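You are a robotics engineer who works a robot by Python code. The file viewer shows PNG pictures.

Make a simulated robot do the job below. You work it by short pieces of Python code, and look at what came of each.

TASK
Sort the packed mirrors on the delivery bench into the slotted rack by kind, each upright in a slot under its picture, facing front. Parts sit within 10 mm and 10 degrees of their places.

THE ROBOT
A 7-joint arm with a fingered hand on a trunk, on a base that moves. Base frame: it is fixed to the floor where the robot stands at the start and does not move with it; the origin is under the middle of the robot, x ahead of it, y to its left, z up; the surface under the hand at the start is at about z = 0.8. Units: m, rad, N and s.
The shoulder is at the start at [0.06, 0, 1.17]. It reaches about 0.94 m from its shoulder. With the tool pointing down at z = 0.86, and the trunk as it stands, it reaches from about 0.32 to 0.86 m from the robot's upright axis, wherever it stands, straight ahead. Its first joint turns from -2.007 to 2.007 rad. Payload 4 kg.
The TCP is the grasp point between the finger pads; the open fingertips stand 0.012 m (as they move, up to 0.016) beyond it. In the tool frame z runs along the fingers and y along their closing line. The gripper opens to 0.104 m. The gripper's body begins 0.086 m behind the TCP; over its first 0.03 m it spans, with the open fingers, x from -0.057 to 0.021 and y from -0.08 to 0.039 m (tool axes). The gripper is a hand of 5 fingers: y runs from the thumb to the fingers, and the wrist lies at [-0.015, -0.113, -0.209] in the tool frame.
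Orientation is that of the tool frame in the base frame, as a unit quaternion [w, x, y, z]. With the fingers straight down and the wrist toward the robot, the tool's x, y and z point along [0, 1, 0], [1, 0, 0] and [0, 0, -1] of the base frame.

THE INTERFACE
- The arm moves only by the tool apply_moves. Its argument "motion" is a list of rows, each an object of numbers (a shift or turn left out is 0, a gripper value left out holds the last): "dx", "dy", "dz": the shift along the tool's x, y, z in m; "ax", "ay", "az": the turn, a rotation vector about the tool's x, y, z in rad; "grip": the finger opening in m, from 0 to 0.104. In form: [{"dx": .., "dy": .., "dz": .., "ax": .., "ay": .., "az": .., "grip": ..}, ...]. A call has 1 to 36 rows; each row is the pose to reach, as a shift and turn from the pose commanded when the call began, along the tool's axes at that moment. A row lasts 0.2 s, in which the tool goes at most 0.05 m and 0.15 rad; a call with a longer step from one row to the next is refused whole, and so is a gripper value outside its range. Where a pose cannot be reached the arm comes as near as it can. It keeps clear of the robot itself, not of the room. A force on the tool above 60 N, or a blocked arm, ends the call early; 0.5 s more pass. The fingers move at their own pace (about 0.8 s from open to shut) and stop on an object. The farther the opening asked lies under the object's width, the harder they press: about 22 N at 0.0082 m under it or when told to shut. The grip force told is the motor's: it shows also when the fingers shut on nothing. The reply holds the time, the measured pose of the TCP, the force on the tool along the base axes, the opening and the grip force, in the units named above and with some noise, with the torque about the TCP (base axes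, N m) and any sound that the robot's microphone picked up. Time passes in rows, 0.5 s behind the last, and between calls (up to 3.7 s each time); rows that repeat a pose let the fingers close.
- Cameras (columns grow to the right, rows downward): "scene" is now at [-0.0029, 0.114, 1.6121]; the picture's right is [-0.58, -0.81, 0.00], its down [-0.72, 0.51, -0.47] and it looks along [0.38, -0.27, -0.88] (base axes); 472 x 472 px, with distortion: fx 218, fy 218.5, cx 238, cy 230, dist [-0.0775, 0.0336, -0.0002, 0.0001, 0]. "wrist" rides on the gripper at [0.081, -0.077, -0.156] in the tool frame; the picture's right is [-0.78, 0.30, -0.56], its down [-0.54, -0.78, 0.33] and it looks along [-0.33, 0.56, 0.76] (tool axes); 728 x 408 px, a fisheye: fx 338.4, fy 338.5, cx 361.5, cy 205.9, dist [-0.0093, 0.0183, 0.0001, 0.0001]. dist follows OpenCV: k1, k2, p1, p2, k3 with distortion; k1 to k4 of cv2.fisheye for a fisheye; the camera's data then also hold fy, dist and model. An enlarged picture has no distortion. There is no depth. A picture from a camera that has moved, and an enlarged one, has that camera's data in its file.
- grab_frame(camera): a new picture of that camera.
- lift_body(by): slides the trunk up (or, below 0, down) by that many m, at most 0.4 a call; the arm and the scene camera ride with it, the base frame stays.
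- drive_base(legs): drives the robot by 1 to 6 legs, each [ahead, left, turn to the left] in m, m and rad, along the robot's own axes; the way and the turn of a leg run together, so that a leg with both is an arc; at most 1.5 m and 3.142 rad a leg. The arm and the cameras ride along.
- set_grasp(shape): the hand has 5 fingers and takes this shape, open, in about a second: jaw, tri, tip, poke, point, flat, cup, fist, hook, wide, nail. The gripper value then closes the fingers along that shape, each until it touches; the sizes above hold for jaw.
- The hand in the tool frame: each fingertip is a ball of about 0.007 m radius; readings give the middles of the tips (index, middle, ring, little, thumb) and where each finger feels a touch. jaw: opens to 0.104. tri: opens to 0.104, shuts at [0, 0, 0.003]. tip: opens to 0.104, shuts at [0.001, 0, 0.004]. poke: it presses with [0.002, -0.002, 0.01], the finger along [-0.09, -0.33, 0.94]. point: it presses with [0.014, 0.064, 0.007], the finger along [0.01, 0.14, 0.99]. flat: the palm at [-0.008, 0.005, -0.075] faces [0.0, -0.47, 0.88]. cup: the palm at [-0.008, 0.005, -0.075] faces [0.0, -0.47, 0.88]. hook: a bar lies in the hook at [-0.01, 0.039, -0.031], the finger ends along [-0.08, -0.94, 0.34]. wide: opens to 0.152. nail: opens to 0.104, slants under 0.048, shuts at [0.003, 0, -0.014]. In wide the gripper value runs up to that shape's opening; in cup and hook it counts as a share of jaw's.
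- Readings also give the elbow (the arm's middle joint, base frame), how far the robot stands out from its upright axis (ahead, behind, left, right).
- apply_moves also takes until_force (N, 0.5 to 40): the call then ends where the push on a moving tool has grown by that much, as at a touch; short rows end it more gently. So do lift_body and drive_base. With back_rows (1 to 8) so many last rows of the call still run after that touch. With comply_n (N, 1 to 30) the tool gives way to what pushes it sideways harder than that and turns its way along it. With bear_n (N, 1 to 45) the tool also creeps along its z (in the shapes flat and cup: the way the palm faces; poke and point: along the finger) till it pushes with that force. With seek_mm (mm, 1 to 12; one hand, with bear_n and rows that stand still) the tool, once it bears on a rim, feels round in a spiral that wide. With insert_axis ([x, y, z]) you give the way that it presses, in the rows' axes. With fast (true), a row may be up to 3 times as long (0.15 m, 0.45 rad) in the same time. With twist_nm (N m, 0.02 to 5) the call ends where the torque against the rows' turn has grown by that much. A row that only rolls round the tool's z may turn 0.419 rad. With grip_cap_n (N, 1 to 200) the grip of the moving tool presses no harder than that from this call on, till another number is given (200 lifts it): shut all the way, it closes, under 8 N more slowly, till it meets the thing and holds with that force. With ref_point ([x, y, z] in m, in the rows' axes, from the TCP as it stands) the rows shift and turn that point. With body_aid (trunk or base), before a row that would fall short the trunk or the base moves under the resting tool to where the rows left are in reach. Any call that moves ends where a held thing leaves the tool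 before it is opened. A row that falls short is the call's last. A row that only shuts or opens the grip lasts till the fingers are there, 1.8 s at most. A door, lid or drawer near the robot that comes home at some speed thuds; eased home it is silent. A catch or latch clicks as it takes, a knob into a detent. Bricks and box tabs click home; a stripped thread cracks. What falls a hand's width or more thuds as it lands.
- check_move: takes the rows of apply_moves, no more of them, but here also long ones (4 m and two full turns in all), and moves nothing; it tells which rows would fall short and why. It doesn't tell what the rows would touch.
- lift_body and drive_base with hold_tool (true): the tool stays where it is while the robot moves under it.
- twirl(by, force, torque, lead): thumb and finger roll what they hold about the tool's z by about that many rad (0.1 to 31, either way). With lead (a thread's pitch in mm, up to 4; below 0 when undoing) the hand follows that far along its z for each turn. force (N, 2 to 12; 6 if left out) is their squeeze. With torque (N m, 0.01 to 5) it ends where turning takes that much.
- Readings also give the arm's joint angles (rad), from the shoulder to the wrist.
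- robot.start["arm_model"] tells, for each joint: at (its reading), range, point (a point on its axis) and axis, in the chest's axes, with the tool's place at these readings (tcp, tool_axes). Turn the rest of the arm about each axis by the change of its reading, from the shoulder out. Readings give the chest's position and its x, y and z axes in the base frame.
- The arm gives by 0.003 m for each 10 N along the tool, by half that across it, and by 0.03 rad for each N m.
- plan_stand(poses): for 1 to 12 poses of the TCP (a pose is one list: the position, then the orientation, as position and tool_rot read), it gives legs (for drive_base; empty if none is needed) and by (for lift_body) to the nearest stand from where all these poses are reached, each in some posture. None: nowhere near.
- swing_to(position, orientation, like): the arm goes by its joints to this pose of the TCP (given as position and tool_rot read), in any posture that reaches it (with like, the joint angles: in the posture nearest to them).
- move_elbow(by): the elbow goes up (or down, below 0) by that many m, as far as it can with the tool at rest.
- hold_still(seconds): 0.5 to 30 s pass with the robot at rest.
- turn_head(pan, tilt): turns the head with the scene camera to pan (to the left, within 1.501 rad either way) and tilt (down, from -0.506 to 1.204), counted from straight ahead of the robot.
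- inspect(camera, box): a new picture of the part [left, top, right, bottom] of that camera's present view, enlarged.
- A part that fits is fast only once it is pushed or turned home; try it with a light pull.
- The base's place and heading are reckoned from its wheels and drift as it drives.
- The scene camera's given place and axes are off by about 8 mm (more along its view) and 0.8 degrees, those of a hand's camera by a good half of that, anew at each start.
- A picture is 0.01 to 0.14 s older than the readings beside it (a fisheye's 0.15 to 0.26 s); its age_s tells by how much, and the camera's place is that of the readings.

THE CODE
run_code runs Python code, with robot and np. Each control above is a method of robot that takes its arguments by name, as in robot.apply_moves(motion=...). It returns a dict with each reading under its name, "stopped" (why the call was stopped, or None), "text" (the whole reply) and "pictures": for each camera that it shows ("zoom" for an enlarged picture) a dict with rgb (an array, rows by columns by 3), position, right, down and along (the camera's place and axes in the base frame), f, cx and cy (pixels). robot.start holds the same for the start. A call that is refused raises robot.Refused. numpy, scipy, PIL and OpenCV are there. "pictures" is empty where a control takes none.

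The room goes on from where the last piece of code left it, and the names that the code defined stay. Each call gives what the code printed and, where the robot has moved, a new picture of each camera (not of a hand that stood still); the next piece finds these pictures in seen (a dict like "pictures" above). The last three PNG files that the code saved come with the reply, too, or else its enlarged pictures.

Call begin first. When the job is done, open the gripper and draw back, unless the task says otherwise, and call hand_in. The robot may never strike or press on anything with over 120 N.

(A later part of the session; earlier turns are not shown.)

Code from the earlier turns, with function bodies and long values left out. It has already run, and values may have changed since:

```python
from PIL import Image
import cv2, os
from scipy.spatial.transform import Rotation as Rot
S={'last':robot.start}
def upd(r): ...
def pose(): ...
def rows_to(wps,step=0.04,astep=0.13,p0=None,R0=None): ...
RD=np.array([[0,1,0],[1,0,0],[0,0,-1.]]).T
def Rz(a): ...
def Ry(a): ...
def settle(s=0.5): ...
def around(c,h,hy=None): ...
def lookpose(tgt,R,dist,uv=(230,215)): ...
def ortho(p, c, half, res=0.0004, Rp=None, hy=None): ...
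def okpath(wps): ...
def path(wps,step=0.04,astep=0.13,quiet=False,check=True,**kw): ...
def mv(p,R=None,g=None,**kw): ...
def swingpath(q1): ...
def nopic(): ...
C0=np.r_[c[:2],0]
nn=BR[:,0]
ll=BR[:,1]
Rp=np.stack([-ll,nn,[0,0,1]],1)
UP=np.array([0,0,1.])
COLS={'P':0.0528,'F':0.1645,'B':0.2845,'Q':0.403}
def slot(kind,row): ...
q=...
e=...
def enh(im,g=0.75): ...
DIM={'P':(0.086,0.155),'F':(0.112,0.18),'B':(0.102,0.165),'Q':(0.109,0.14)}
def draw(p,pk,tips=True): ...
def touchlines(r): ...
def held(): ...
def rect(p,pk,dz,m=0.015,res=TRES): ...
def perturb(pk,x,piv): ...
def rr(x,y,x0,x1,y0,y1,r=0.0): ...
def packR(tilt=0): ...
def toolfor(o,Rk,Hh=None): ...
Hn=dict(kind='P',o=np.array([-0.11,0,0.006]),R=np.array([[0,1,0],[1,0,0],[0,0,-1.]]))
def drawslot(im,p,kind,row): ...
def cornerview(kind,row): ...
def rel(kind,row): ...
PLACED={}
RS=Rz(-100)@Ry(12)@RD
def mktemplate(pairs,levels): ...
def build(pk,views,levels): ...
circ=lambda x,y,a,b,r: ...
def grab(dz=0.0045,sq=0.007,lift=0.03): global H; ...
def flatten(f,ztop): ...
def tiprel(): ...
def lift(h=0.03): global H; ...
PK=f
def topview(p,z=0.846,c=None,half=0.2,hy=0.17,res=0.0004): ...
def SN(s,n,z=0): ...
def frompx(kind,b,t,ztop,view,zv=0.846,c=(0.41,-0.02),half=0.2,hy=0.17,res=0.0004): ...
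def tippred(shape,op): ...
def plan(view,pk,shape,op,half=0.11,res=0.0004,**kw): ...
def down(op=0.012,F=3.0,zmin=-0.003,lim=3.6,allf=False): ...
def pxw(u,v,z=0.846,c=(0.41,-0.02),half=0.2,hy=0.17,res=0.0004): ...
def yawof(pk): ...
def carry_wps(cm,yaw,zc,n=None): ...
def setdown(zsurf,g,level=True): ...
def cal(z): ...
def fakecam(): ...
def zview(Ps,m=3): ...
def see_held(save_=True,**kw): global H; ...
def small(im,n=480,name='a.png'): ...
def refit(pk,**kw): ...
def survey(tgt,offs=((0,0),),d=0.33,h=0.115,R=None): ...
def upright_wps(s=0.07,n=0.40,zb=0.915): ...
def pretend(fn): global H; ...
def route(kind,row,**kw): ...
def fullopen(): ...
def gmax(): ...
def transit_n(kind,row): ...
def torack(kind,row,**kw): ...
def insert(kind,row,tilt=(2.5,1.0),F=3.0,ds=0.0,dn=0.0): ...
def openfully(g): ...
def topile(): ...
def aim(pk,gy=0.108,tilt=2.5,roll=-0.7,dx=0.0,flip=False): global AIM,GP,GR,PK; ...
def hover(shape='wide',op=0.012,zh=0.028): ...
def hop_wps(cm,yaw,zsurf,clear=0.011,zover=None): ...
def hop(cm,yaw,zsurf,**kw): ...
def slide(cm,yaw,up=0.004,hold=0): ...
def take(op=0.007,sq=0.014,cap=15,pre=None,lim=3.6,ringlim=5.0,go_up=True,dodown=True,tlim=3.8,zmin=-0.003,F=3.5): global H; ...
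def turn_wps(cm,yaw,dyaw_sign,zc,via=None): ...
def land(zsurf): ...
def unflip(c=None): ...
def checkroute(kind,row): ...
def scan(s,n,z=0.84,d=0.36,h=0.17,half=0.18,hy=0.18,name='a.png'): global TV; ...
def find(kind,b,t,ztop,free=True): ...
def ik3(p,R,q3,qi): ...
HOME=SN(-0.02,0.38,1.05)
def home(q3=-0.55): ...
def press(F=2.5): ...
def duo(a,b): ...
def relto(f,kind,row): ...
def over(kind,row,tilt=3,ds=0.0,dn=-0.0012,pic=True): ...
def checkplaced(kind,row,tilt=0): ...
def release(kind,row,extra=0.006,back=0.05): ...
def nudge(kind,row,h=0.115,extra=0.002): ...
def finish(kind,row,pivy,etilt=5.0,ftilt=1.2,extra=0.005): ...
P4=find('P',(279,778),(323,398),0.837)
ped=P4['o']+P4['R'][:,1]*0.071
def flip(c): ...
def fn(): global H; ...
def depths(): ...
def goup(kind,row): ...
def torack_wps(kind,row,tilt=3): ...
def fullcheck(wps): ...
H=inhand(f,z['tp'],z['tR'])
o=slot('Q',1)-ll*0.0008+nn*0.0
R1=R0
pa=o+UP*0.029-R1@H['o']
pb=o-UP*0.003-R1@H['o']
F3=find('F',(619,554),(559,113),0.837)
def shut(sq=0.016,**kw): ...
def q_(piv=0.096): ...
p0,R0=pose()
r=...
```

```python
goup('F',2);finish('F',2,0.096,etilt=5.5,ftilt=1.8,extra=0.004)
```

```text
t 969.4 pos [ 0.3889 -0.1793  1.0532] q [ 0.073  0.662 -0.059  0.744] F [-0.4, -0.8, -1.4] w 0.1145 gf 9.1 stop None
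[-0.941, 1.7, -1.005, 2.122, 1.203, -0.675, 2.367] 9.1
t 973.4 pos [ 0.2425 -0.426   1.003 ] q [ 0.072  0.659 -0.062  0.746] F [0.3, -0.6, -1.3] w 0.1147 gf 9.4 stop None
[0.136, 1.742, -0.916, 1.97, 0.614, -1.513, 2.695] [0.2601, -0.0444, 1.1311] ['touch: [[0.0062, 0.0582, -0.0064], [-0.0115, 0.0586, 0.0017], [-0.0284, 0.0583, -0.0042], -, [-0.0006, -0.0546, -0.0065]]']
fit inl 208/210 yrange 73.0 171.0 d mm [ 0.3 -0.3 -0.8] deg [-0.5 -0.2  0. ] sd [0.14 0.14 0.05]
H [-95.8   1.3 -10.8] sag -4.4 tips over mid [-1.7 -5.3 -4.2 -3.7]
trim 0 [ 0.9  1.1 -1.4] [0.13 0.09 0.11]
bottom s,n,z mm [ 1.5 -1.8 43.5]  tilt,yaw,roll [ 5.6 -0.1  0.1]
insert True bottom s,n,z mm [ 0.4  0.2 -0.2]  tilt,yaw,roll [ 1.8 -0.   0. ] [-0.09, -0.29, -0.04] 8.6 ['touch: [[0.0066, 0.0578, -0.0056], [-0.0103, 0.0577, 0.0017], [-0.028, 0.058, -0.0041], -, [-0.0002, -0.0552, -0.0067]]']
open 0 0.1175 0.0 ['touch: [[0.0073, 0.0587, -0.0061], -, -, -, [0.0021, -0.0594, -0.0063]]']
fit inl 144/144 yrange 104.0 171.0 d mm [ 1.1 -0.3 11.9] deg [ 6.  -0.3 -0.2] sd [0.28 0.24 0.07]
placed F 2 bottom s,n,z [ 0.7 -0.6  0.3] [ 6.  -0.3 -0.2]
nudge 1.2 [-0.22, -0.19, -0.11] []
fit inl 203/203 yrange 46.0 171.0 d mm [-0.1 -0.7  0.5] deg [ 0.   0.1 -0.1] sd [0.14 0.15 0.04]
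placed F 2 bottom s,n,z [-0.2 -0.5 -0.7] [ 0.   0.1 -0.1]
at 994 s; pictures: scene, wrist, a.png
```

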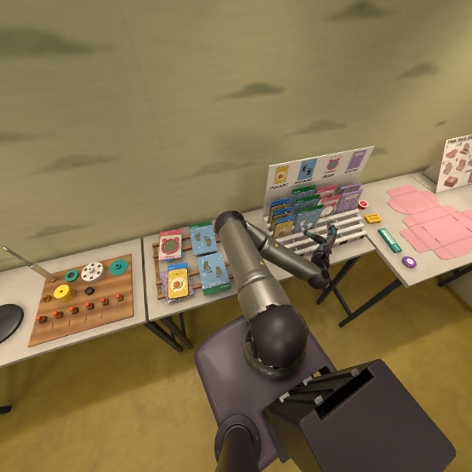

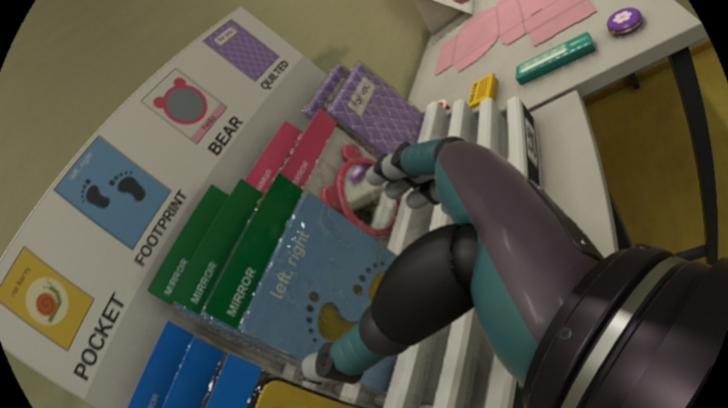

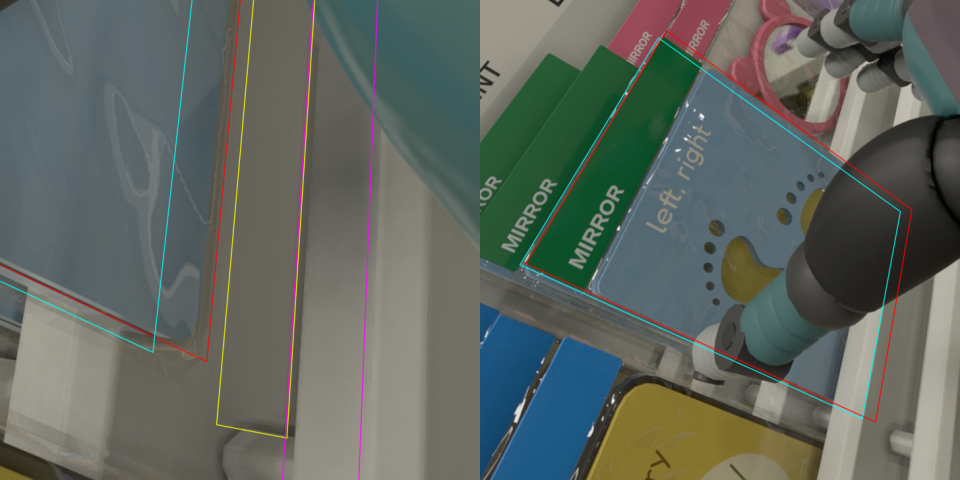

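```python
def rackview(name='a.png'):
    R=Rz(-55)@Ry(18)@RD;out=[]
    p0,R0=pose()
    if p0[2]<1.1:
        s_=-(p0-C0)@ll;n_=(p0-C0)@nn
        if s_>-0.05: path([(C0+nn*min(0.0,n_)-ll*s_+UP*1.14,R0)],quiet=True)
    vs=[]
    for s_ in [0.11,0.345]:
        tg=C0+nn*0.012-ll*s_+UP*1.0
        p,v=lookpose(tg,R,0.36);mv(p,R,quiet=True);settle()
        z=zview(around(tg,0.13));vs.append(z)
        im,_,_=ortho(z,tg,0.125,0.0004,Rp,hy=0.11);im=enh(im).copy();fake=None
        for (k,row) in PLACED:
            if abs(COLS[k]-s_)>0.1: continue
            w_,L=DIM[k];o=slot(k,row)+UP*L
            for dn_,col in [(0,(0,255,0)),(-L*0.105,(255,0,0))]:
                P=np.array([o+ll*w_/2+nn*dn_,o+ll*(w_/2-0.02)+nn*dn_]) if dn_ else np.array([o+ll*w_/2,o-ll*w_/2])
                Q=z['position']+(P-z['position'])*((1.0-z['position'][2])/(P[:,2:]-z['position'][2]))
                u=((Q-tg)@Rp)[:,:2]*[1,-1]/0.0004+[(im.shape[1]-1)/2,(im.shape[0]-1)/2]
                cv2.polylines(im,[np.round(u*8).astype(np.int32)],False,col,1,cv2.LINE_AA,3)
        out.append(im)
    Image.fromarray(np.hstack(out)).save(name);return vs
vs=rackview()
```

```text
at 1002 s; pictures: scene, wrist, a.png
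```

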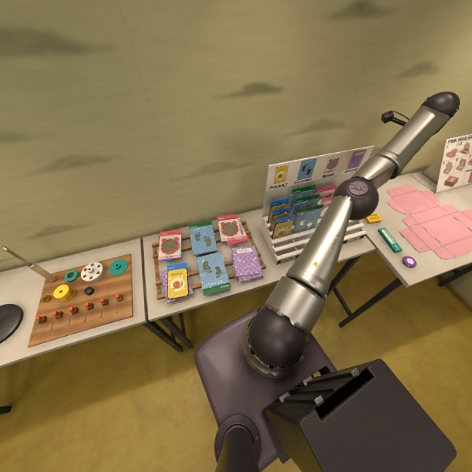

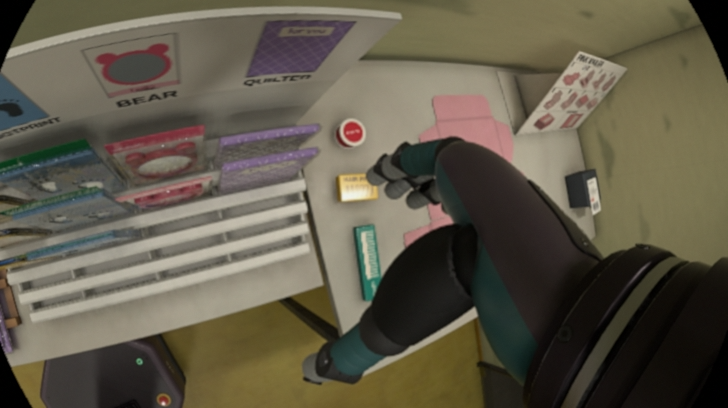

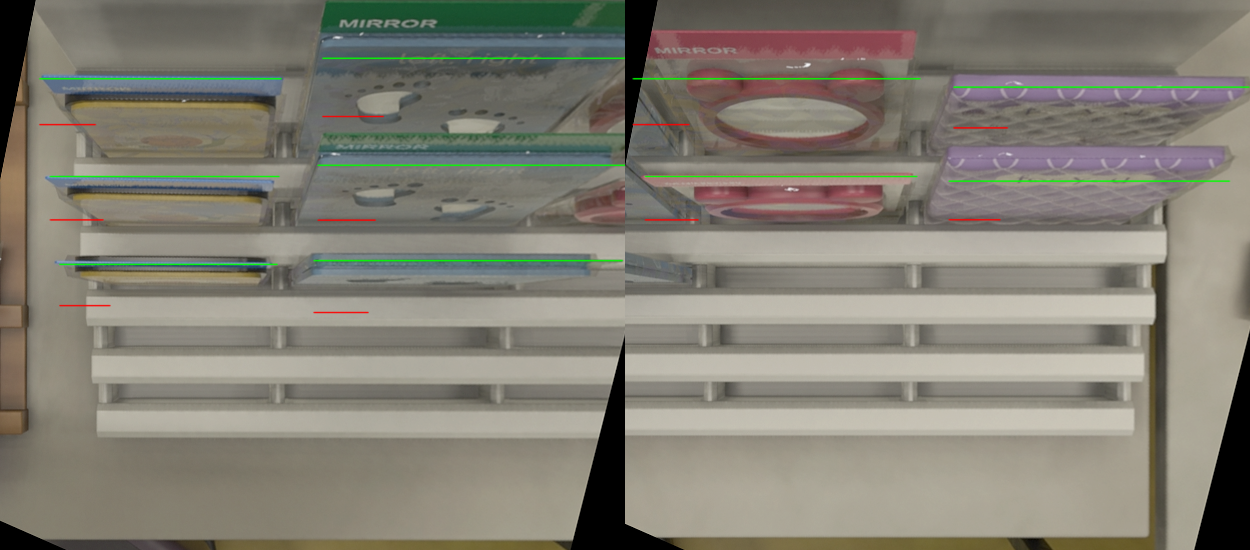

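```python
def fromrack():
    p0,R0=pose()
    r=path([(C0-ll*0.1-nn*0.03+UP*1.18,R0),(HOME+UP*0.08,RS),(HOME,RS)],quiet=True);print(r['joint angles'])
fromrack();home()
v=scan(0.06,0.39,z=0.835,half=0.12,hy=0.2,h=0.19,d=0.36)
```

```text
Traceback (most recent call last):
  File "code126", line 5, in <module>
    fromrack();home()
    ~~~~~~~~^^
  File "code126", line 4, in fromrack
    r=path([(C0-ll*0.1-nn*0.03+UP*1.18,R0),(HOME+UP*0.08,RS),(HOME,RS)],quiet=True);print(r['joint angles'])
  File "code22", line 11, in path
    if not ok: raise RuntimeError(t)
               ^^^^^^^^^^^^^^^^^^^^^
RuntimeError: would fall short: row 10, 11, 12, 13, 14, 15, 16 (row 10: joint 7 at its end (1 is at the shoulder); short by 0.01 m and 0.035 rad; another posture of the arm reaches the last pose; with body_aid the robot looks for a place from which the rows are in reach)
at 1002 s; pictures: scene, wrist
```

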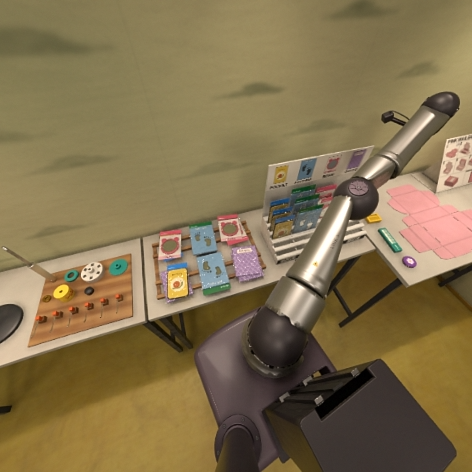

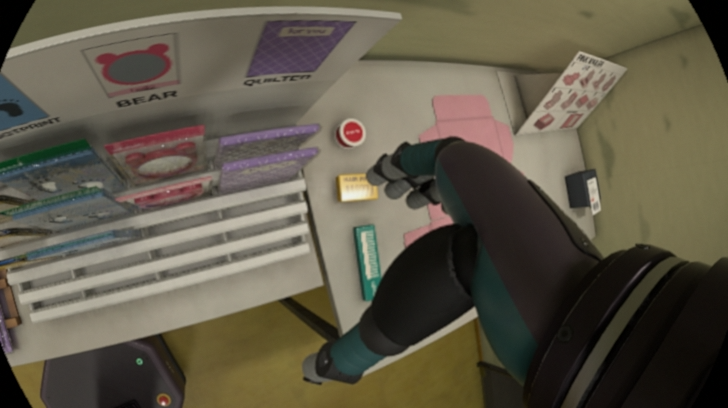

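```python
print(S['last']['joint angles'],pose()[0])
p0,R0=pose()
r=path([(C0-ll*0.1-nn*0.03+UP*1.18,R0),(HOME+UP*0.10,R0),(HOME,R0)],quiet=True);print(r['joint angles'])
q,e=ik3(HOME,RS,-0.55,[-0.5,0.7,-0.55,1.75,0,0.85,1.8]);print(q,e);print(swingpath(q))
```

```text
[1.124, 1.241, -1.676, 0.202, -1.421, -1.602, 2.786] [ 0.1764 -0.6474  1.1852]
Traceback (most recent call last):
  File "code127", line 4, in <module>
    r=path([(C0-ll*0.1-nn*0.03+UP*1.18,R0),(HOME+UP*0.10,R0),(HOME,R0)],quiet=True);print(r['joint angles'])
  File "code22", line 11, in path
    if not ok: raise RuntimeError(t)
               ^^^^^^^^^^^^^^^^^^^^^
RuntimeError: would fall short: row 13, 14, 15 (row 13: joint 7 at its end (1 is at the shoulder); short by 0.032 m and 0.0 rad; another posture of the arm reaches the last pose; with body_aid the robot looks for a place from which the rows are in reach)
at 1002 s; pictures: scene, wrist
```

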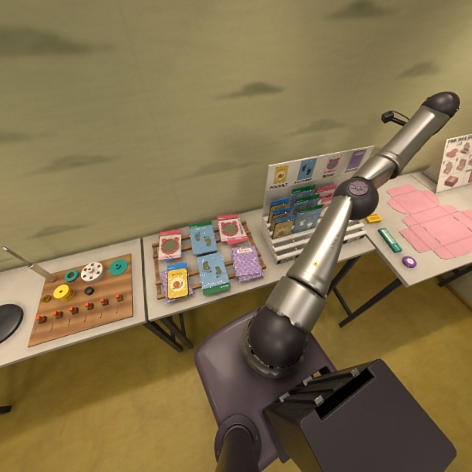

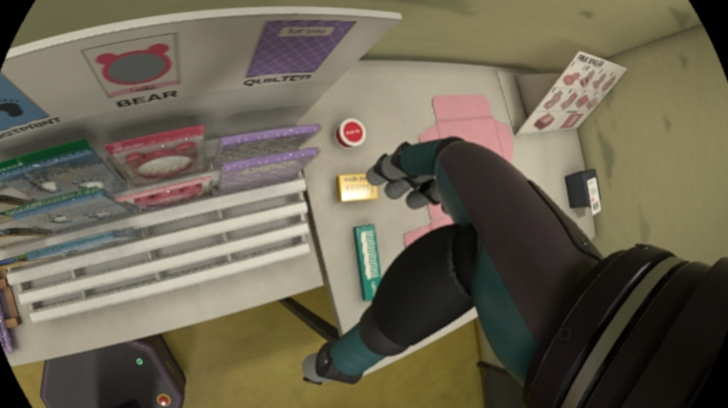

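```python
p0,R0=pose()
for tgt in [SN(0.10,0.33,1.2),SN(0.17,0.32,1.2),SN(0.24,0.30,1.2)]:
    ok,t=okpath([(C0-ll*0.15-nn*0.03+UP*1.19,R0),(tgt,R0)]);print(ok,t[:80])
    if ok: break
r=path([(C0-ll*0.15-nn*0.03+UP*1.19,R0),(tgt,R0)]);print(r['joint angles'],r['elbow'],r['chest position'])
def sw(p,R,q3,qi):
    q,e=ik3(p,R,q3,qi);sp=swingpath(q);print(q,e)
    print(np.c_[-sp[:,:3]@ll,sp[:,:3]@nn,sp[:,2],-sp[:,3:6]@ll,sp[:,3:6]@nn,sp[:,5],sp[:,8]].round(3));return q
q=sw(HOME+UP*0.08,RS,-0.55,[-0.5,0.7,-0.55,1.75,0,0.85,1.8])
```

```text
True every row is in reach
t 1006.1 pos [ 0.3085 -0.1542  1.2022] q [-0.148  0.942  0.297 -0.048] F [0.4, 0.1, -0.1] w 0.1133 gf 0.0 stop None
[-0.557, 1.3, -2.103, 1.754, -1.841, -1.709, 2.777] [0.2051, 0.1813, 1.2886] [-0.1401, 0.0015, 1.1935]
[-0.4614  0.4684 -0.55    1.6109 -0.2095  1.1895  1.7865] 5.794888133018821e-09
[[ 0.101  0.33   1.204  0.027  0.37   1.376  1.287]
 [ 0.134  0.413  1.194  0.043  0.394  1.362  1.321]
 [ 0.152  0.487  1.201  0.052  0.42   1.351  1.355]
 [ 0.167  0.537  1.216  0.056  0.447  1.344  1.386]
 [ 0.179  0.558  1.223  0.055  0.47   1.34   1.415]
 [ 0.178  0.549  1.208  0.049  0.487  1.335  1.442]
 [ 0.149  0.515  1.174  0.032  0.494  1.325  1.466]
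 [ 0.08   0.459  1.139 -0.003  0.487  1.31   1.488]
 [-0.02   0.38   1.13  -0.062  0.461  1.299  1.506]]
at 1006 s; pictures: scene, wrist
```

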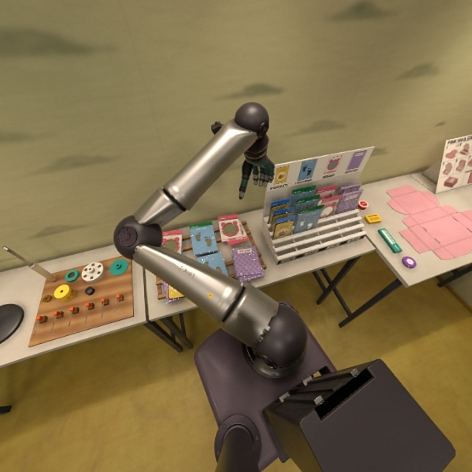

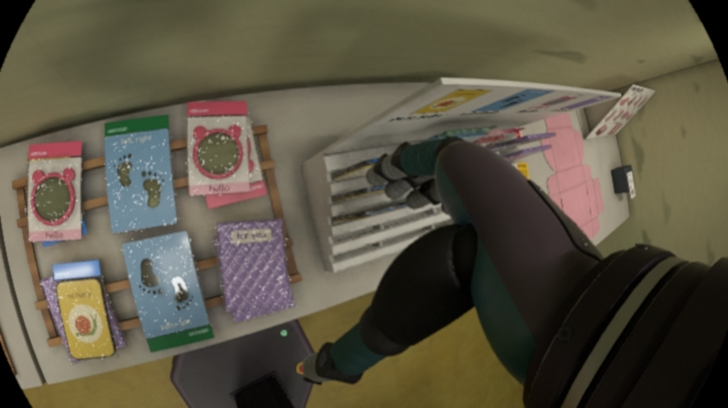

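```python
RHb=packR(0)@Hn['R'].T
wps=[(SN(0.11,0.37,1.16),Rot.from_matrix([pose()[1],RHb]).mean().as_matrix()),(SN(0.12,0.38,1.12),RHb)]
print(okpath(wps))
r=path(wps);print(r['joint angles'],r['elbow'])
Rm=Rot.from_matrix([RHb,RS]).mean().as_matrix()
print(okpath([([0.36,-0.14,1.10],Rm),(HOME,RS)]))
```

```text
(True, 'every row is in reach')
t 1009.9 pos [ 0.3552 -0.1819  1.1196] q [ 0.06   0.704 -0.061  0.705] F [-1.4, 0.5, 0.5] w 0.1133 gf 0.0 stop None
[-1.012, 1.583, -1.227, 2.365, 0.604, -0.606, 2.733] [0.1052, 0.2985, 1.1848]
(True, 'every row is in reach')
at 1010 s; pictures: scene, wrist
```

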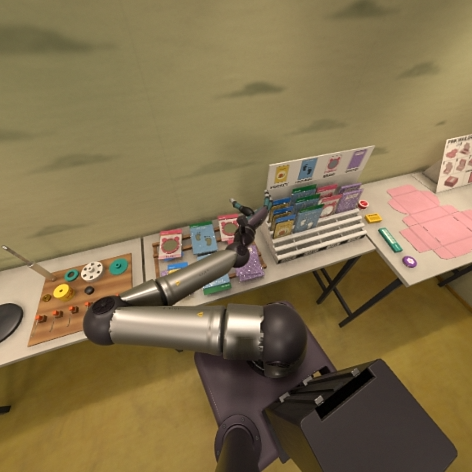

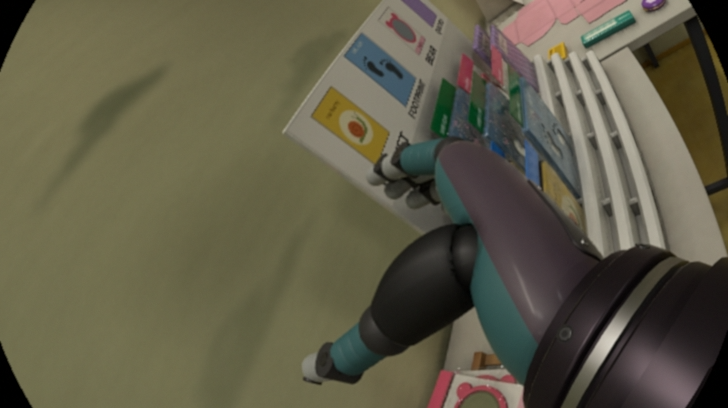

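```python
Rm=Rot.from_matrix([RHb,RS]).mean().as_matrix(); path([([0.36,-0.14,1.10],Rm),(HOME,RS)]); home()
import inspect as _ins, types
names=[k for k,v in globals().items() if isinstance(v,types.FunctionType)]
print(names)
```

```text
t 1013.3 pos [ 0.3762 -0.0476  1.0512] q [-0.106  0.991 -0.085  0.009] F [0.0, 0.9, -0.5] w 0.1133 gf 0.2 stop None
['save', 'q2R', 'R2q', 'Kof', 'camR', 'rays', 'onz', 'proj', 'tri', 'upd', 'pose', 'brief', 'rows_to', 'chk', 'go', 'Rz', 'Ry', 'Rx', 'fk', 'chest', 'zoom', 'settle', 'zoombox', 'around', 'lookpose', 'least_squares', 'ortho', 'feats', 'match', 'adj', 'epi', 'resid', 'resid2', 'tri2', 'hmap', 'grip', 'ik', 'okpath', 'path', 'mv', 'ikw', 'fkw', 'swingpath', 'swing', 'grid', 'shot', 'nopic', 'nrm', 'cams', 'res3', 'cost', 'slot', 'RpY', 'enh', 'mkpack', 'Rgrasp', 'meas', 'err', 'trim', 'reach', 'tipsw', 'outline', 'poly', 'draw', 'touchlines', 'inhand', 'held', 'rect', 'mktemplate', 'perturb', 'fitpack', 'rr', 'packR', 'toolfor', 'see_held', 'drawslot', 'cornerview', 'rel', 'release', 'survey', 'topile', 'build', 'circ', 'hover', 'grab', 'flatten', 'refit', 'aim', 'tiprel', 'down', 'shut', 'lift', 'topview', 'SN', 'frompx', 'tippred', 'plan', 'pxw', 'yawof', 'carry_wps', 'setdown', 'cal', 'fakecam', 'zview', 'small', 'upright_wps', 'pretend', 'route', 'take', 'fullopen', 'gmax', 'transit_n', 'torack_wps', 'torack', 'over', 'insert', 'openfully', 'hop_wps', 'hop', 'slide', 'turn_wps', 'land', 'unflip', 'checkroute', 'scan', 'find', 'ik3', 'home', 'press', 'duo', 'relto', 'checkplaced', 'q_', 'nudge', 'finish', 'flip', 'fn', 'depths', 'goup', 'fullcheck', 'rackview', 'fromrack', 'sw']
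save (p, name)
q2R (q)
R2q (R)
Kof (p)
camR (p)
rays (p, uv)
onz (p, uv, z)
proj (p, P)
tri (obs)
upd (r)
pose ()
brief (r)
rows_to (wps, step=0.04, astep=0.13, p0=None, R0=None)
chk (p, R=None)
go (p, R=None, g=None, step=0.04, astep=0.13, quiet=False, **kw)
Rz (a)
Ry (a)
Rx (a)
fk (q, full=False)
chest ()
zoom (P, half, cam='wrist', ref=None)
settle (s=0.5)
zoombox (Ps, cam='wrist', ref=None, m=3)
around (c, h, hy=None)
lookpose (tgt, R, dist, uv=(230, 215))
least_squares (fun, x0, jac='2-point', bounds=(-inf, inf), method='trf', ftol=1e-08, xtol=1e-08, gtol=1e-08, x_scale=None, loss='linear', f_scale=1.0, diff_step=None, tr_solver=None, tr_options=None, jac_sparsity=None, max_nfev=None, verbose=0, args=(), kwargs=None, callback=None, workers=None)
ortho (p, c, half, res=0.0004, Rp=None, hy=None)
feats (p, c, half, res=0.0004, Rp=None, hy=None)
match (a, b, rad=0.02, ratio=0.75)
adj (p, x, e=None)
epi (pa, pb, ua, ub)
resid (x)
resid2 (x)
tri2 (pa, pb, ua, ub)
hmap (p, PC, c, half, res=0.0004, name='a.png', z0=0.8, cell=0.014)
grip (g, n=2, **kw)
ik (p, R, qi, iters=80)
okpath (wps)
path (wps, step=0.04, astep=0.13, quiet=False, check=True, **kw)
mv (p, R=None, g=None, **kw)
ikw (p, R, qi)
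fkw (q, full=False)
swingpath (q1)
swing (p, R, q)
grid (im, res, step, c0=(0, 0), col=(255, 0, 0))
shot (p, R, tgt=array([ 0.41, -0.02,  0.84]), h=0.15)
nopic ()
nrm (p, uv)
cams (x)
res3 (x)
cost (x, sc, sp=0.0007, sr=0.002)
slot (kind, row)
RpY (yaw)
enh (im, g=0.75)
mkpack (kind, c, yaw, dx, dbot, ztop)
Rgrasp (pk, tilt=0, roll=0)
meas (n=4)
err (p, R)
trim (p, R, n=3, tol=0.0006, atol=0.005, g=None)
reach (wps, **kw)
tipsw ()
outline (pk, dz=0.0045)
poly (im, p, Ps, col=(255, 0, 0), closed=True)
draw (p, pk, tips=True)
touchlines (r)
inhand (pk, pG, RG)
held ()
rect (p, pk, dz, m=0.015, res=0.0003)
mktemplate (pairs, levels)
perturb (pk, x, piv)
fitpack (views, pk0, sig=(0.005, 0.005, 0.003, 0.15, 0.03, 0.05), pivy=0.108, rads=(28, 10, 4), thr=0.8, verbose=True)
rr (x, y, x0, x1, y0, y1, r=0.0)
packR (tilt=0)
toolfor (o, Rk, Hh=None)
see_held (save_=True, **kw)
drawslot (im, p, kind, row)
cornerview (kind, row)
rel (kind, row)
release (kind, row, extra=0.006, back=0.05)
survey (tgt, offs=((0, 0),), d=0.33, h=0.115, R=None)
topile ()
build (pk, views, levels)
circ (x, y, a, b, r)
hover (shape='wide', op=0.012, zh=0.028)
grab (dz=0.0045, sq=0.007, lift=0.03)
flatten (f, ztop)
refit (pk, **kw)
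aim (pk, gy=0.108, tilt=2.5, roll=-0.7, dx=0.0, flip=False)
tiprel ()
down (op=0.012, F=3.0, zmin=-0.003, lim=3.6, allf=False)
shut (sq=0.016, **kw)
lift (h=0.03)
topview (p, z=0.846, c=None, half=0.2, hy=0.17, res=0.0004)
SN (s, n, z=0)
frompx (kind, b, t, ztop, view, zv=0.846, c=(0.41, -0.02), half=0.2, hy=0.17, res=0.0004)
tippred (shape, op)
plan (view, pk, shape, op, half=0.11, res=0.0004, **kw)
pxw (u, v, z=0.846, c=(0.41, -0.02), half=0.2, hy=0.17, res=0.0004)
yawof (pk)
carry_wps (cm, yaw, zc, n=None)
setdown (zsurf, g, level=True)
cal (z)
fakecam ()
zview (Ps, m=3)
small (im, n=480, name='a.png')
upright_wps (s=0.07, n=0.4, zb=0.915)
pretend (fn)
route (kind, row, **kw)
fullopen ()
gmax ()
transit_n (kind, row)
torack_wps (kind, row, tilt=3)
torack (kind, row, **kw)
over (kind, row, tilt=3, ds=0.0, dn=-0.0012, pic=True)
insert (kind, row, tilt=(2.5, 1.0), F=3.0, ds=0.0, dn=0.0)
openfully (g)
hop_wps (cm, yaw, zsurf, clear=0.011, zover=None)
hop (cm, yaw, zsurf, **kw)
slide (cm, yaw, up=0.004, hold=0)
turn_wps (cm, yaw, dyaw_sign, zc, via=None)
land (zsurf)
unflip (c=None)
checkroute (kind, row)
scan (s, n, z=0.84, d=0.36, h=0.17, half=0.18, hy=0.18, name='a.png')
find (kind, b, t, ztop, free=True)
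ik3 (p, R, q3, qi)
home (q3=-0.55)
press (F=2.5)
duo (a, b)
relto (f, kind, row)
checkplaced (kind, row, tilt=0)
q_ (piv=0.096)
nudge (kind, row, h=0.115, extra=0.002)
finish (kind, row, pivy, etilt=5.0, ftilt=1.2, extra=0.005)
flip (c)
fn ()
depths ()
goup (kind, row)
fullcheck (wps)
rackview (name='a.png')
fromrack ()
sw (p, R, q3, qi)
at 1013 s; pictures: scene, wrist
```

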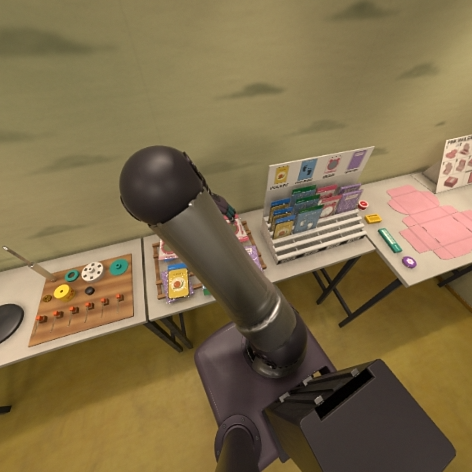

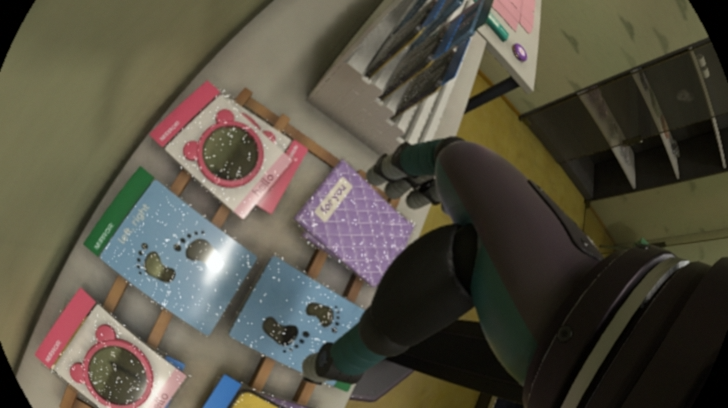

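```python
v=scan(0.04,0.33,0.837,d=0.33,h=0.15,half=0.17,hy=0.17)
```

```text
[-0.667, 0.524, -0.728, 2.154, -0.148, 0.665, 1.866]
at 1016 s; pictures: scene, wrist, a.png
```

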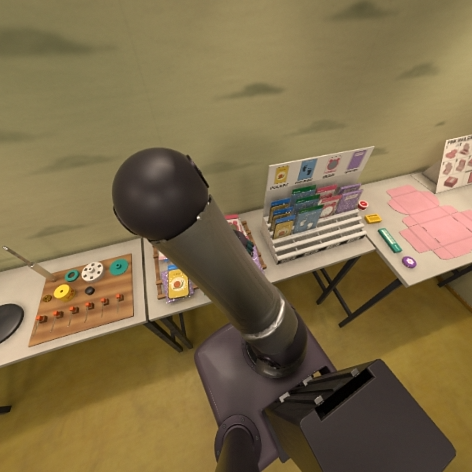

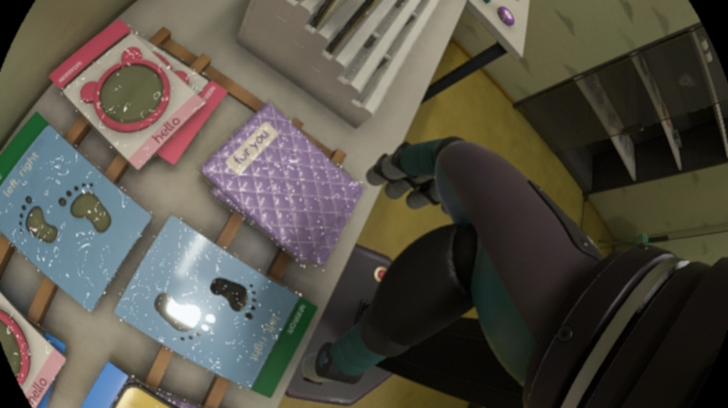

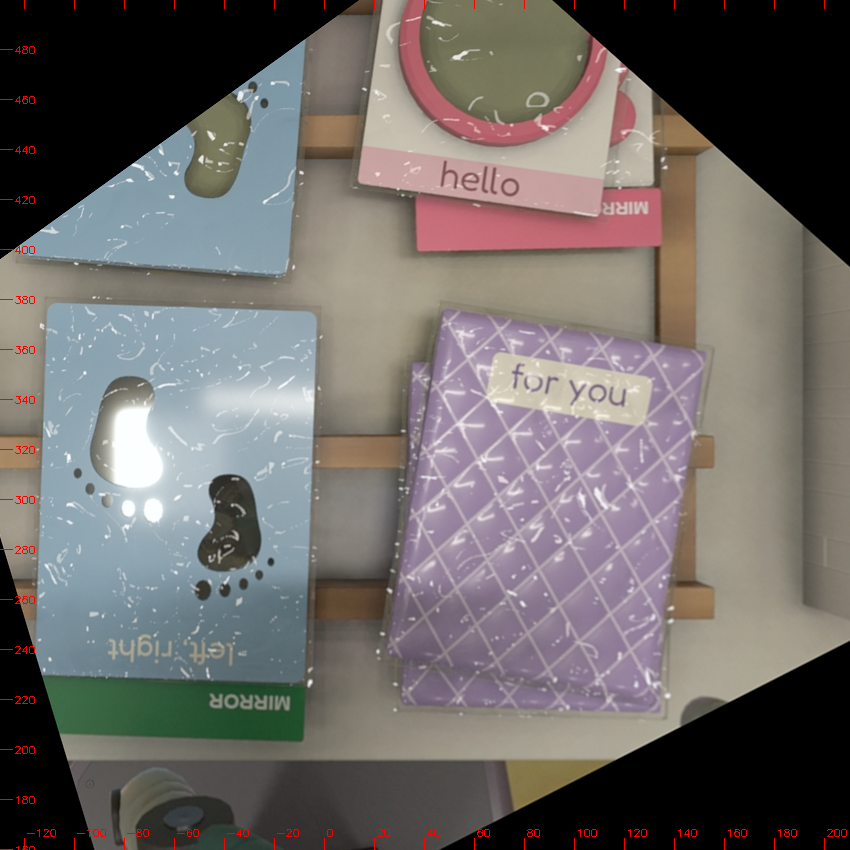

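```python
pk=find('Q',(522,683),(577,325),0.837)
im=plan(v,pk,'wide',0.007,gy=0.075,tilt=0.5,roll=-0.5);small(im,560)
print(ped,-ped@ll,ped@nn,P4['yaw'])
```

```text
fit inl 152/154 yrange 4.0 136.0 d mm [ 0.7  1.4 -0.2] deg [ 0.2  0.2 -0.9] sd [0.19 0.18 0.08]
corner z [0.8366 0.8362 0.8368 0.8372]
fit inl 151/152 yrange 4.0 136.0 d mm [-0.1  0.  -0.1] deg [ 0.   0.  -0.1] sd [0.04 0.04 0.04]
centre s,n 0.0908 0.298 yaw -19.5
cam n 0.393 wrist [ 0.304  -0.0275  1.0404]
[0.3185 0.1575 0.8325] -0.2094034263529504 0.28709522250969244 -16.267434663167137
at 1016 s; pictures: a.png
```

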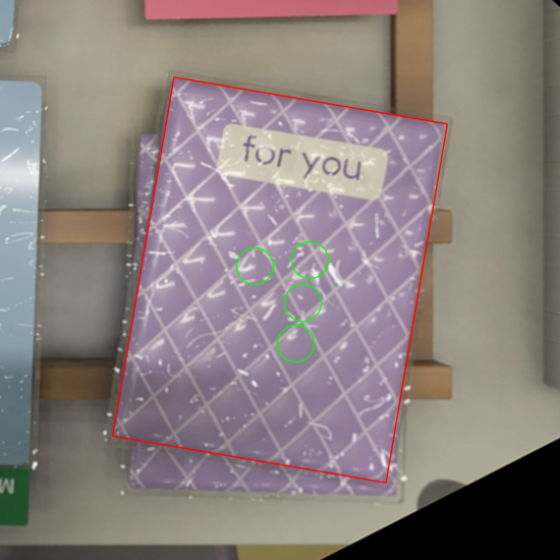

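```python
aim(pk,gy=0.075,tilt=0.5,roll=-0.5);z=hover();small(draw(z,PK))
down(op=0.007,F=4,zmin=0.001);print(S['last']['mean force'])
```

```text
[-0.478, 1.089, -0.667, 1.911, -0.037, 0.522, 2.004]
fit inl 112/118 yrange 66.0 136.0 d mm [-0.7 -0.3 -0. ] deg [0. 0. 0.] sd [0.04 0.04 0.09]
trim 0 [ 0.6 -0.4  0.2] [ 0.    0.05 -0.27]
down [2.  1.5 3. ] [0.18, 0.25, -0.14] [] [[61.2, 82.7, 5.0], [63.8, 66.1, 3.1], [65.0, 48.7, 6.1], [-67.1, 75.9, 5.3]]
Traceback (most recent call last):
  File "code136", line 2, in <module>
    down(op=0.007,F=4,zmin=0.001);print(S['last']['mean force'])
    ~~~~^^^^^^^^^^^^^^^^^^^^^^^^^
  File "code64", line 9, in down
    if min(t[0,2],t[1,2])>lim or t[3,2]>lim+1.5: raise RuntimeError('tips too high')
                                                 ^^^^^^^^^^^^^^^^^^^^^^^^^^^^^^^^^^^
RuntimeError: tips too high
at 1023 s; pictures: scene, wrist, a.png
```

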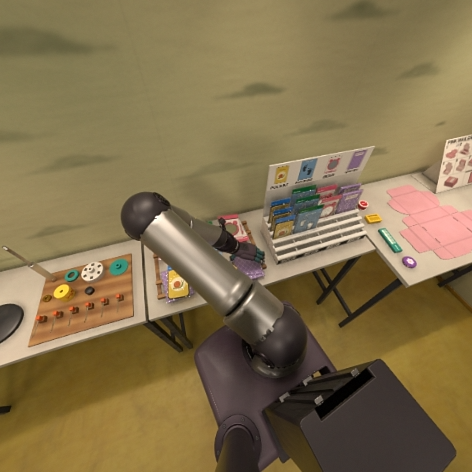

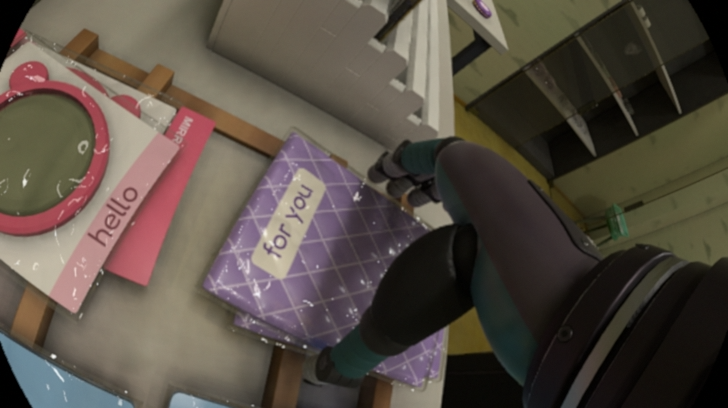

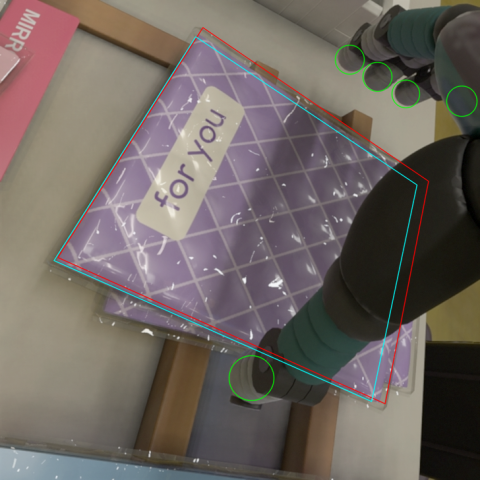

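```python
p0,R0=pose();upd(robot.apply_moves(motion=rows_to([(GP+UP*(-0.0005),GR)],step=0.0015),until_force=3));r=settle();print(r['mean force'],tiprel())
take(op=0.007,sq=0.015,cap=9,go_up=False,dodown=False,tlim=4.2,ringlim=5.8)
print(tiprel())
wps=hop_wps(ped,P4['yaw'],0.837);print(okpath(wps))
pk=hop(ped+P4['R'][:,1]*0.0,P4['yaw'],0.837)
z,pk=refit(pk,rads=(28,10,4));small(draw(z,pk))
```

```text
[-0.18, 0.25, -0.14] [[64.6, 79.9, 0.2], [67.0, 63.3, -1.7], [68.2, 45.8, 1.3], [-63.7, 74.1, 1.5]]
shut 0.1114 8.9 [-0.05, 0.68, 1.18] [[61.9, 79.0, -1.0], [62.2, 62.3, -3.1], [62.2, 45.4, -0.9], [-58.9, 73.4, -1.6]]
lift 0.1133 9.3 ['touch: [[0.0064, 0.0558, -0.0038], [-0.0112, 0.056, 0.0019], [-0.0274, 0.0565, -0.0016], -, [0.0007, -0.0539, -0.0019]]']
[[62.9, 77.8, 8.5], [62.2, 60.8, 6.6], [61.6, 43.0, 9.3], [-58.3, 71.7, 7.8]]
(True, 'every row is in reach')
hop None 8.9 ['touch: [[0.0055, 0.0554, -0.0022], [-0.0113, 0.0562, 0.0039], [-0.028, 0.0553, -0.0015], -, [-0.0005, -0.0537, -0.002]]']
set [ 1.9 -0.5  0.4] [-0.7, -0.7, 0.8]
open 0 0.12 0.0 []
fit inl 137/141 yrange 35.0 136.0 d mm [ 2.4 -2.2 -0.1] deg [ 0.   0.  -0.8] sd [0.04 0.04 0.05]
at 1036 s; pictures: scene, wrist, a.png
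```

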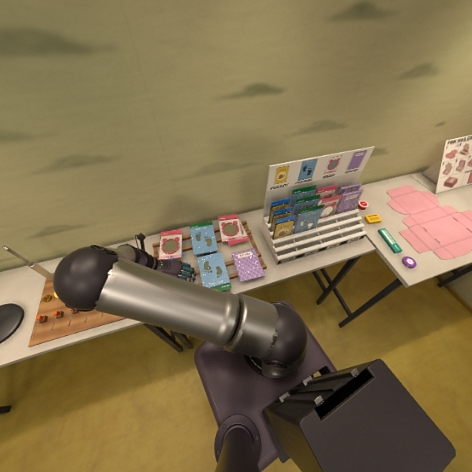

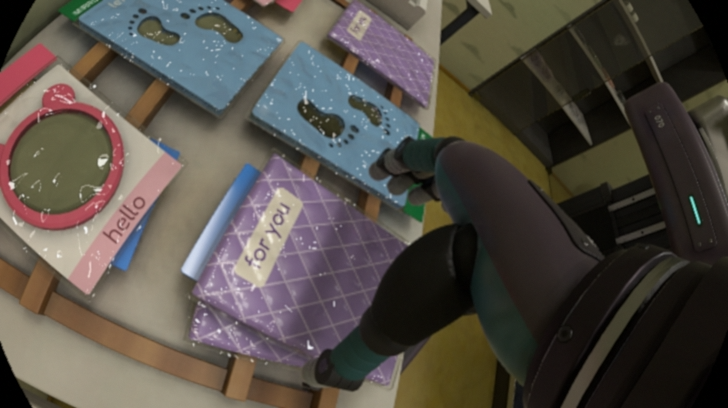

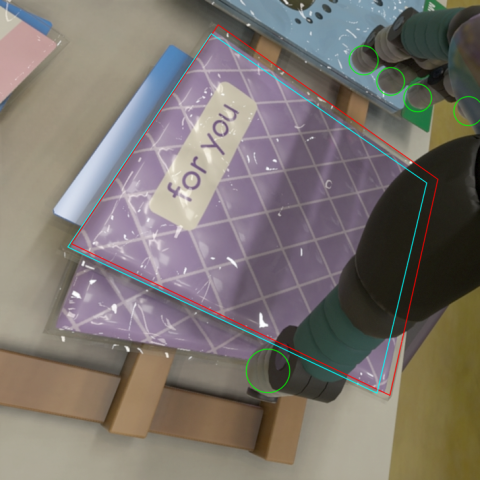

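```python
aim(pk,gy=0.09,tilt=3,roll=-0.5)
assert checkroute('Q',2)
take(op=0.007,sq=0.03,cap=9,zmin=-0.0045,lim=4.5)
finish('Q',2,0.09,etilt=5.5,ftilt=1.8,extra=0.004)
```

```text
every row is in reach
trim 1 [ 0.5 -0.2  0.5] [-0.03 -0.02  0.07]
down [ 0.5 -0.5 -5.6] [-0.18, 0.15, 0.49] [] [[64.5, 96.4, -4.4], [65.0, 79.8, -5.4], [66.6, 63.3, -3.8], [-65.0, 90.6, -3.9]]
shut 0.1136 9.2 [0.1, 0.26, 1.38] [[63.1, 96.7, -4.1], [62.4, 80.1, -7.4], [63.0, 63.1, -5.1], [-58.7, 91.0, -5.6]]
lift 0.113 8.8 ['touch: [[0.0056, 0.0567, -0.0062], [-0.0118, 0.0572, 0.0014], [-0.0282, 0.0572, -0.0036], -, [-0.0003, -0.0535, -0.0046]]']
t 1050.3 pos [ 0.3946 -0.1768  1.0531] q [ 0.063  0.669 -0.055  0.739] F [0.8, -0.1, -0.7] w 0.1129 gf 9.0 stop None
[-0.967, 1.752, -1.044, 2.121, 1.145, -0.614, 2.447] 9.0 ['touch: [[0.0057, 0.0563, -0.0056], [-0.0107, 0.056, 0.002], [-0.0279, 0.0567, -0.0028], -, [0.0, -0.0531, -0.0048]]']
t 1056.0 pos [ 0.1976 -0.665   0.9978] q [ 0.065  0.665 -0.06   0.741] F [-0.9, 0.2, -0.7] w 0.1122 gf 9.2 stop None
[0.799, 1.751, -1.101, 1.22, 0.258, -1.323, 2.663] [0.1577, -0.2482, 1.128] ['touch: [[0.0059, 0.0554, -0.0048], [-0.0106, 0.0562, 0.0024], [-0.0275, 0.0555, -0.0027], -, [-0.0002, -0.0538, -0.0051]]']
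fit inl 231/231 yrange 12.0 133.0 d mm [ 2.3 -0.2 -2.9] deg [-0.9  0.5 -0.5] sd [0.1  0.11 0.05]
H [-90.5   1.4  -8.2] sag -3.9 tips over mid [-2.1 -4.1 -2.5 -2.8]
trim 0 [ 1.8  2.  -0.7] [ 0.   -0.04  0.17]
bottom s,n,z mm [ 2.3 -2.7 42.7]  tilt,yaw,roll [ 5.5 -0.2  0. ]
insert True bottom s,n,z mm [-1.4 -0.6  1.5]  tilt,yaw,roll [ 2.4 -0.1  0.2] [-0.43, -1.5, -0.88] 8.7 ['touch: [[0.0071, 0.0566, -0.0056], [-0.0104, 0.0566, 0.0021], [-0.0282, 0.0563, -0.0026], -, [-0.0001, -0.0534, -0.004]]']
open 0 0.1133 0.1 ['touch: [[0.0067, 0.0568, -0.0043], [-0.011, 0.0557, 0.0013], [-0.0284, 0.056, -0.0021], -, [0.0003, -0.0532, -0.0047]]']
fit inl 194/195 yrange 35.0 133.0 d mm [-0.2  1.1 -1.5] deg [ 0.6  0.2 -0.1] sd [0.16 0.14 0.06]
placed Q 2 bottom s,n,z [-0.3  2.6  1.1] [ 0.6  0.2 -0.1]
at 1068 s; pictures: scene, wrist, a.png
```

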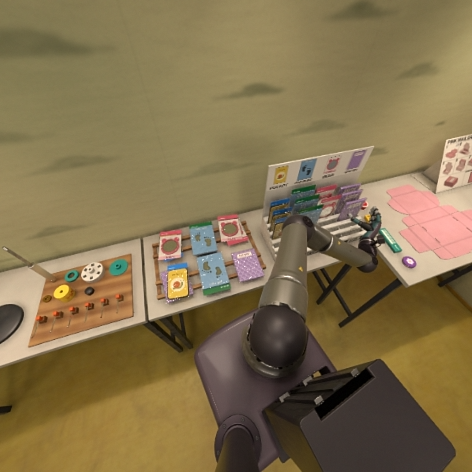

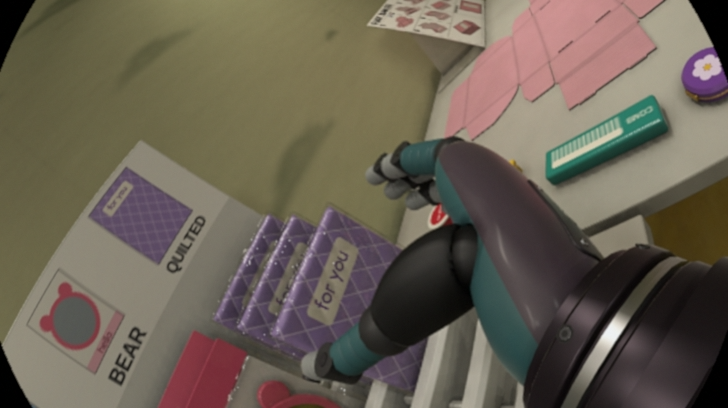

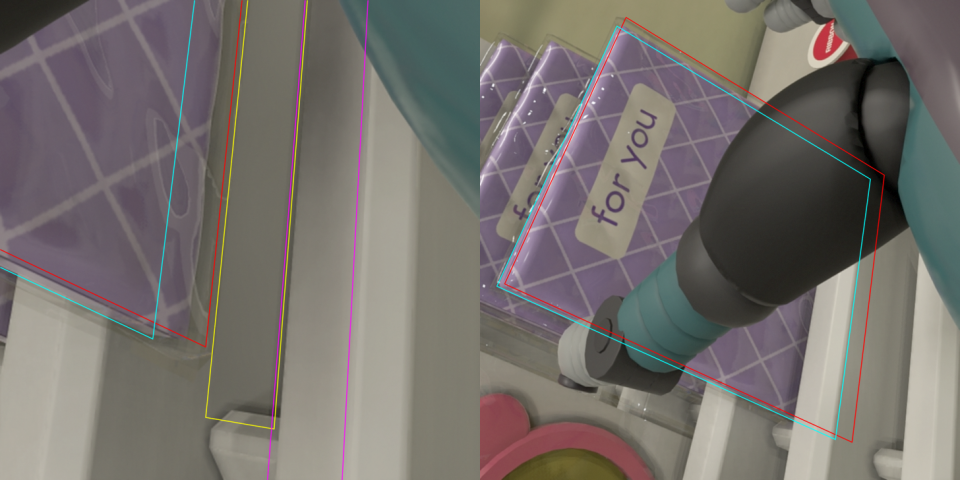

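```python
topile();home()
v=scan(0.04,0.44,0.837,d=0.36,h=0.16,half=0.17,hy=0.17)
```

```text
[-0.808, 0.731, -1.012, 1.733, 0.199, 1.019, 1.555]
t 1077.4 pos [ 0.378  -0.046   1.0486] q [-0.103  0.991 -0.087  0.007] F [-0.1, 0.1, -0.2] w 0.1137 gf 0.0 stop None
[-0.461, 0.602, -0.557, 1.691, -0.152, 0.998, 1.812]
[-0.424, 0.623, -0.56, 1.773, -0.148, 0.876, 1.792]
at 1079 s; pictures: scene, wrist, a.png
```

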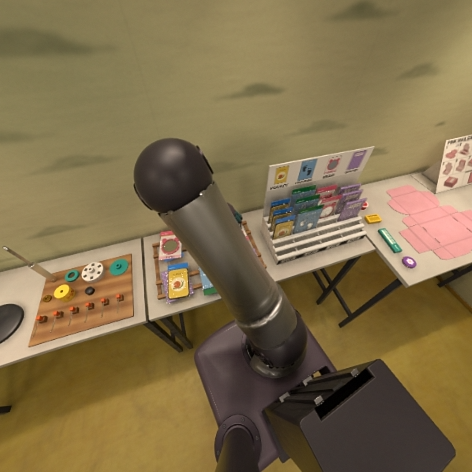

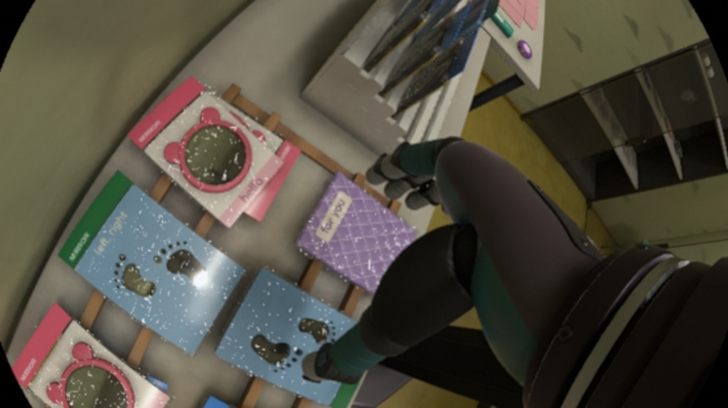

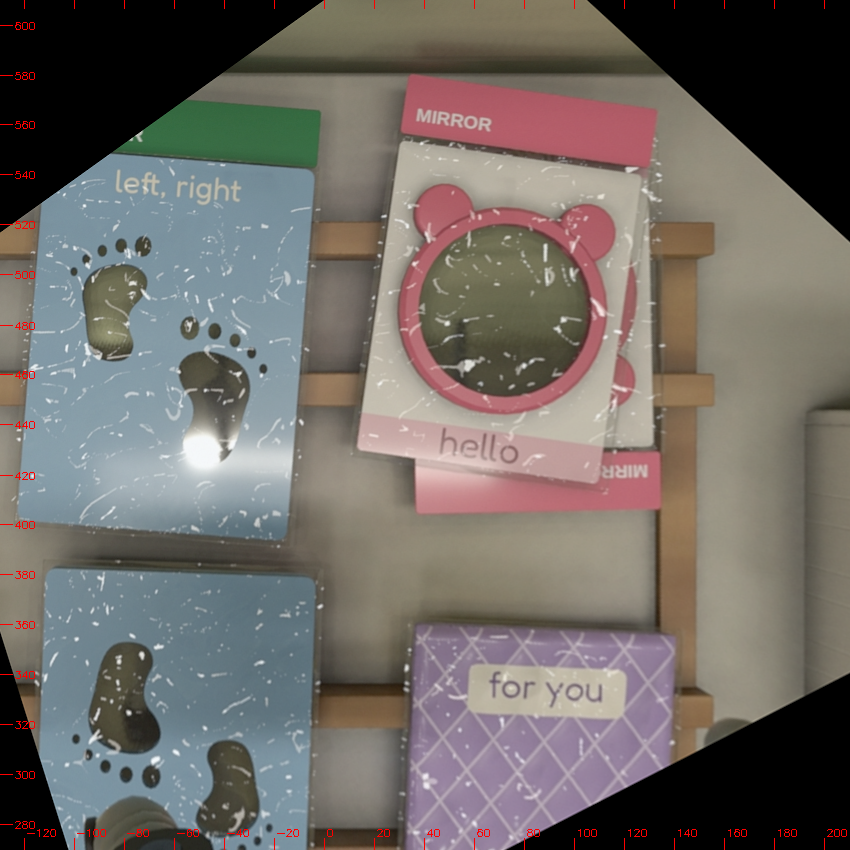

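```python
pk=find('B',(478,468),(533,92),0.837)
im=plan(v,pk,'tri',0.104,gy=0.05,tilt=-3,roll=-1,dx=0.0005);small(im,560)
```

```text
fit inl 265/277 yrange 4.0 145.0 d mm [ 0.4 -0.5 -0.6] deg [0.2 0.2 0.4] sd [0.2  0.14 0.06]
corner z [0.8362 0.8358 0.8364 0.8368]
fit inl 266/277 yrange 4.0 145.0 d mm [-0.1 -0.1 -0.2] deg [ 0.   0.  -0.1] sd [0.04 0.04 0.03]
centre s,n 0.0735 0.4985 yaw -17.8
cam n 0.57 wrist [ 0.4841 -0.0371  1.04  ]
at 1079 s; pictures: a.png
```

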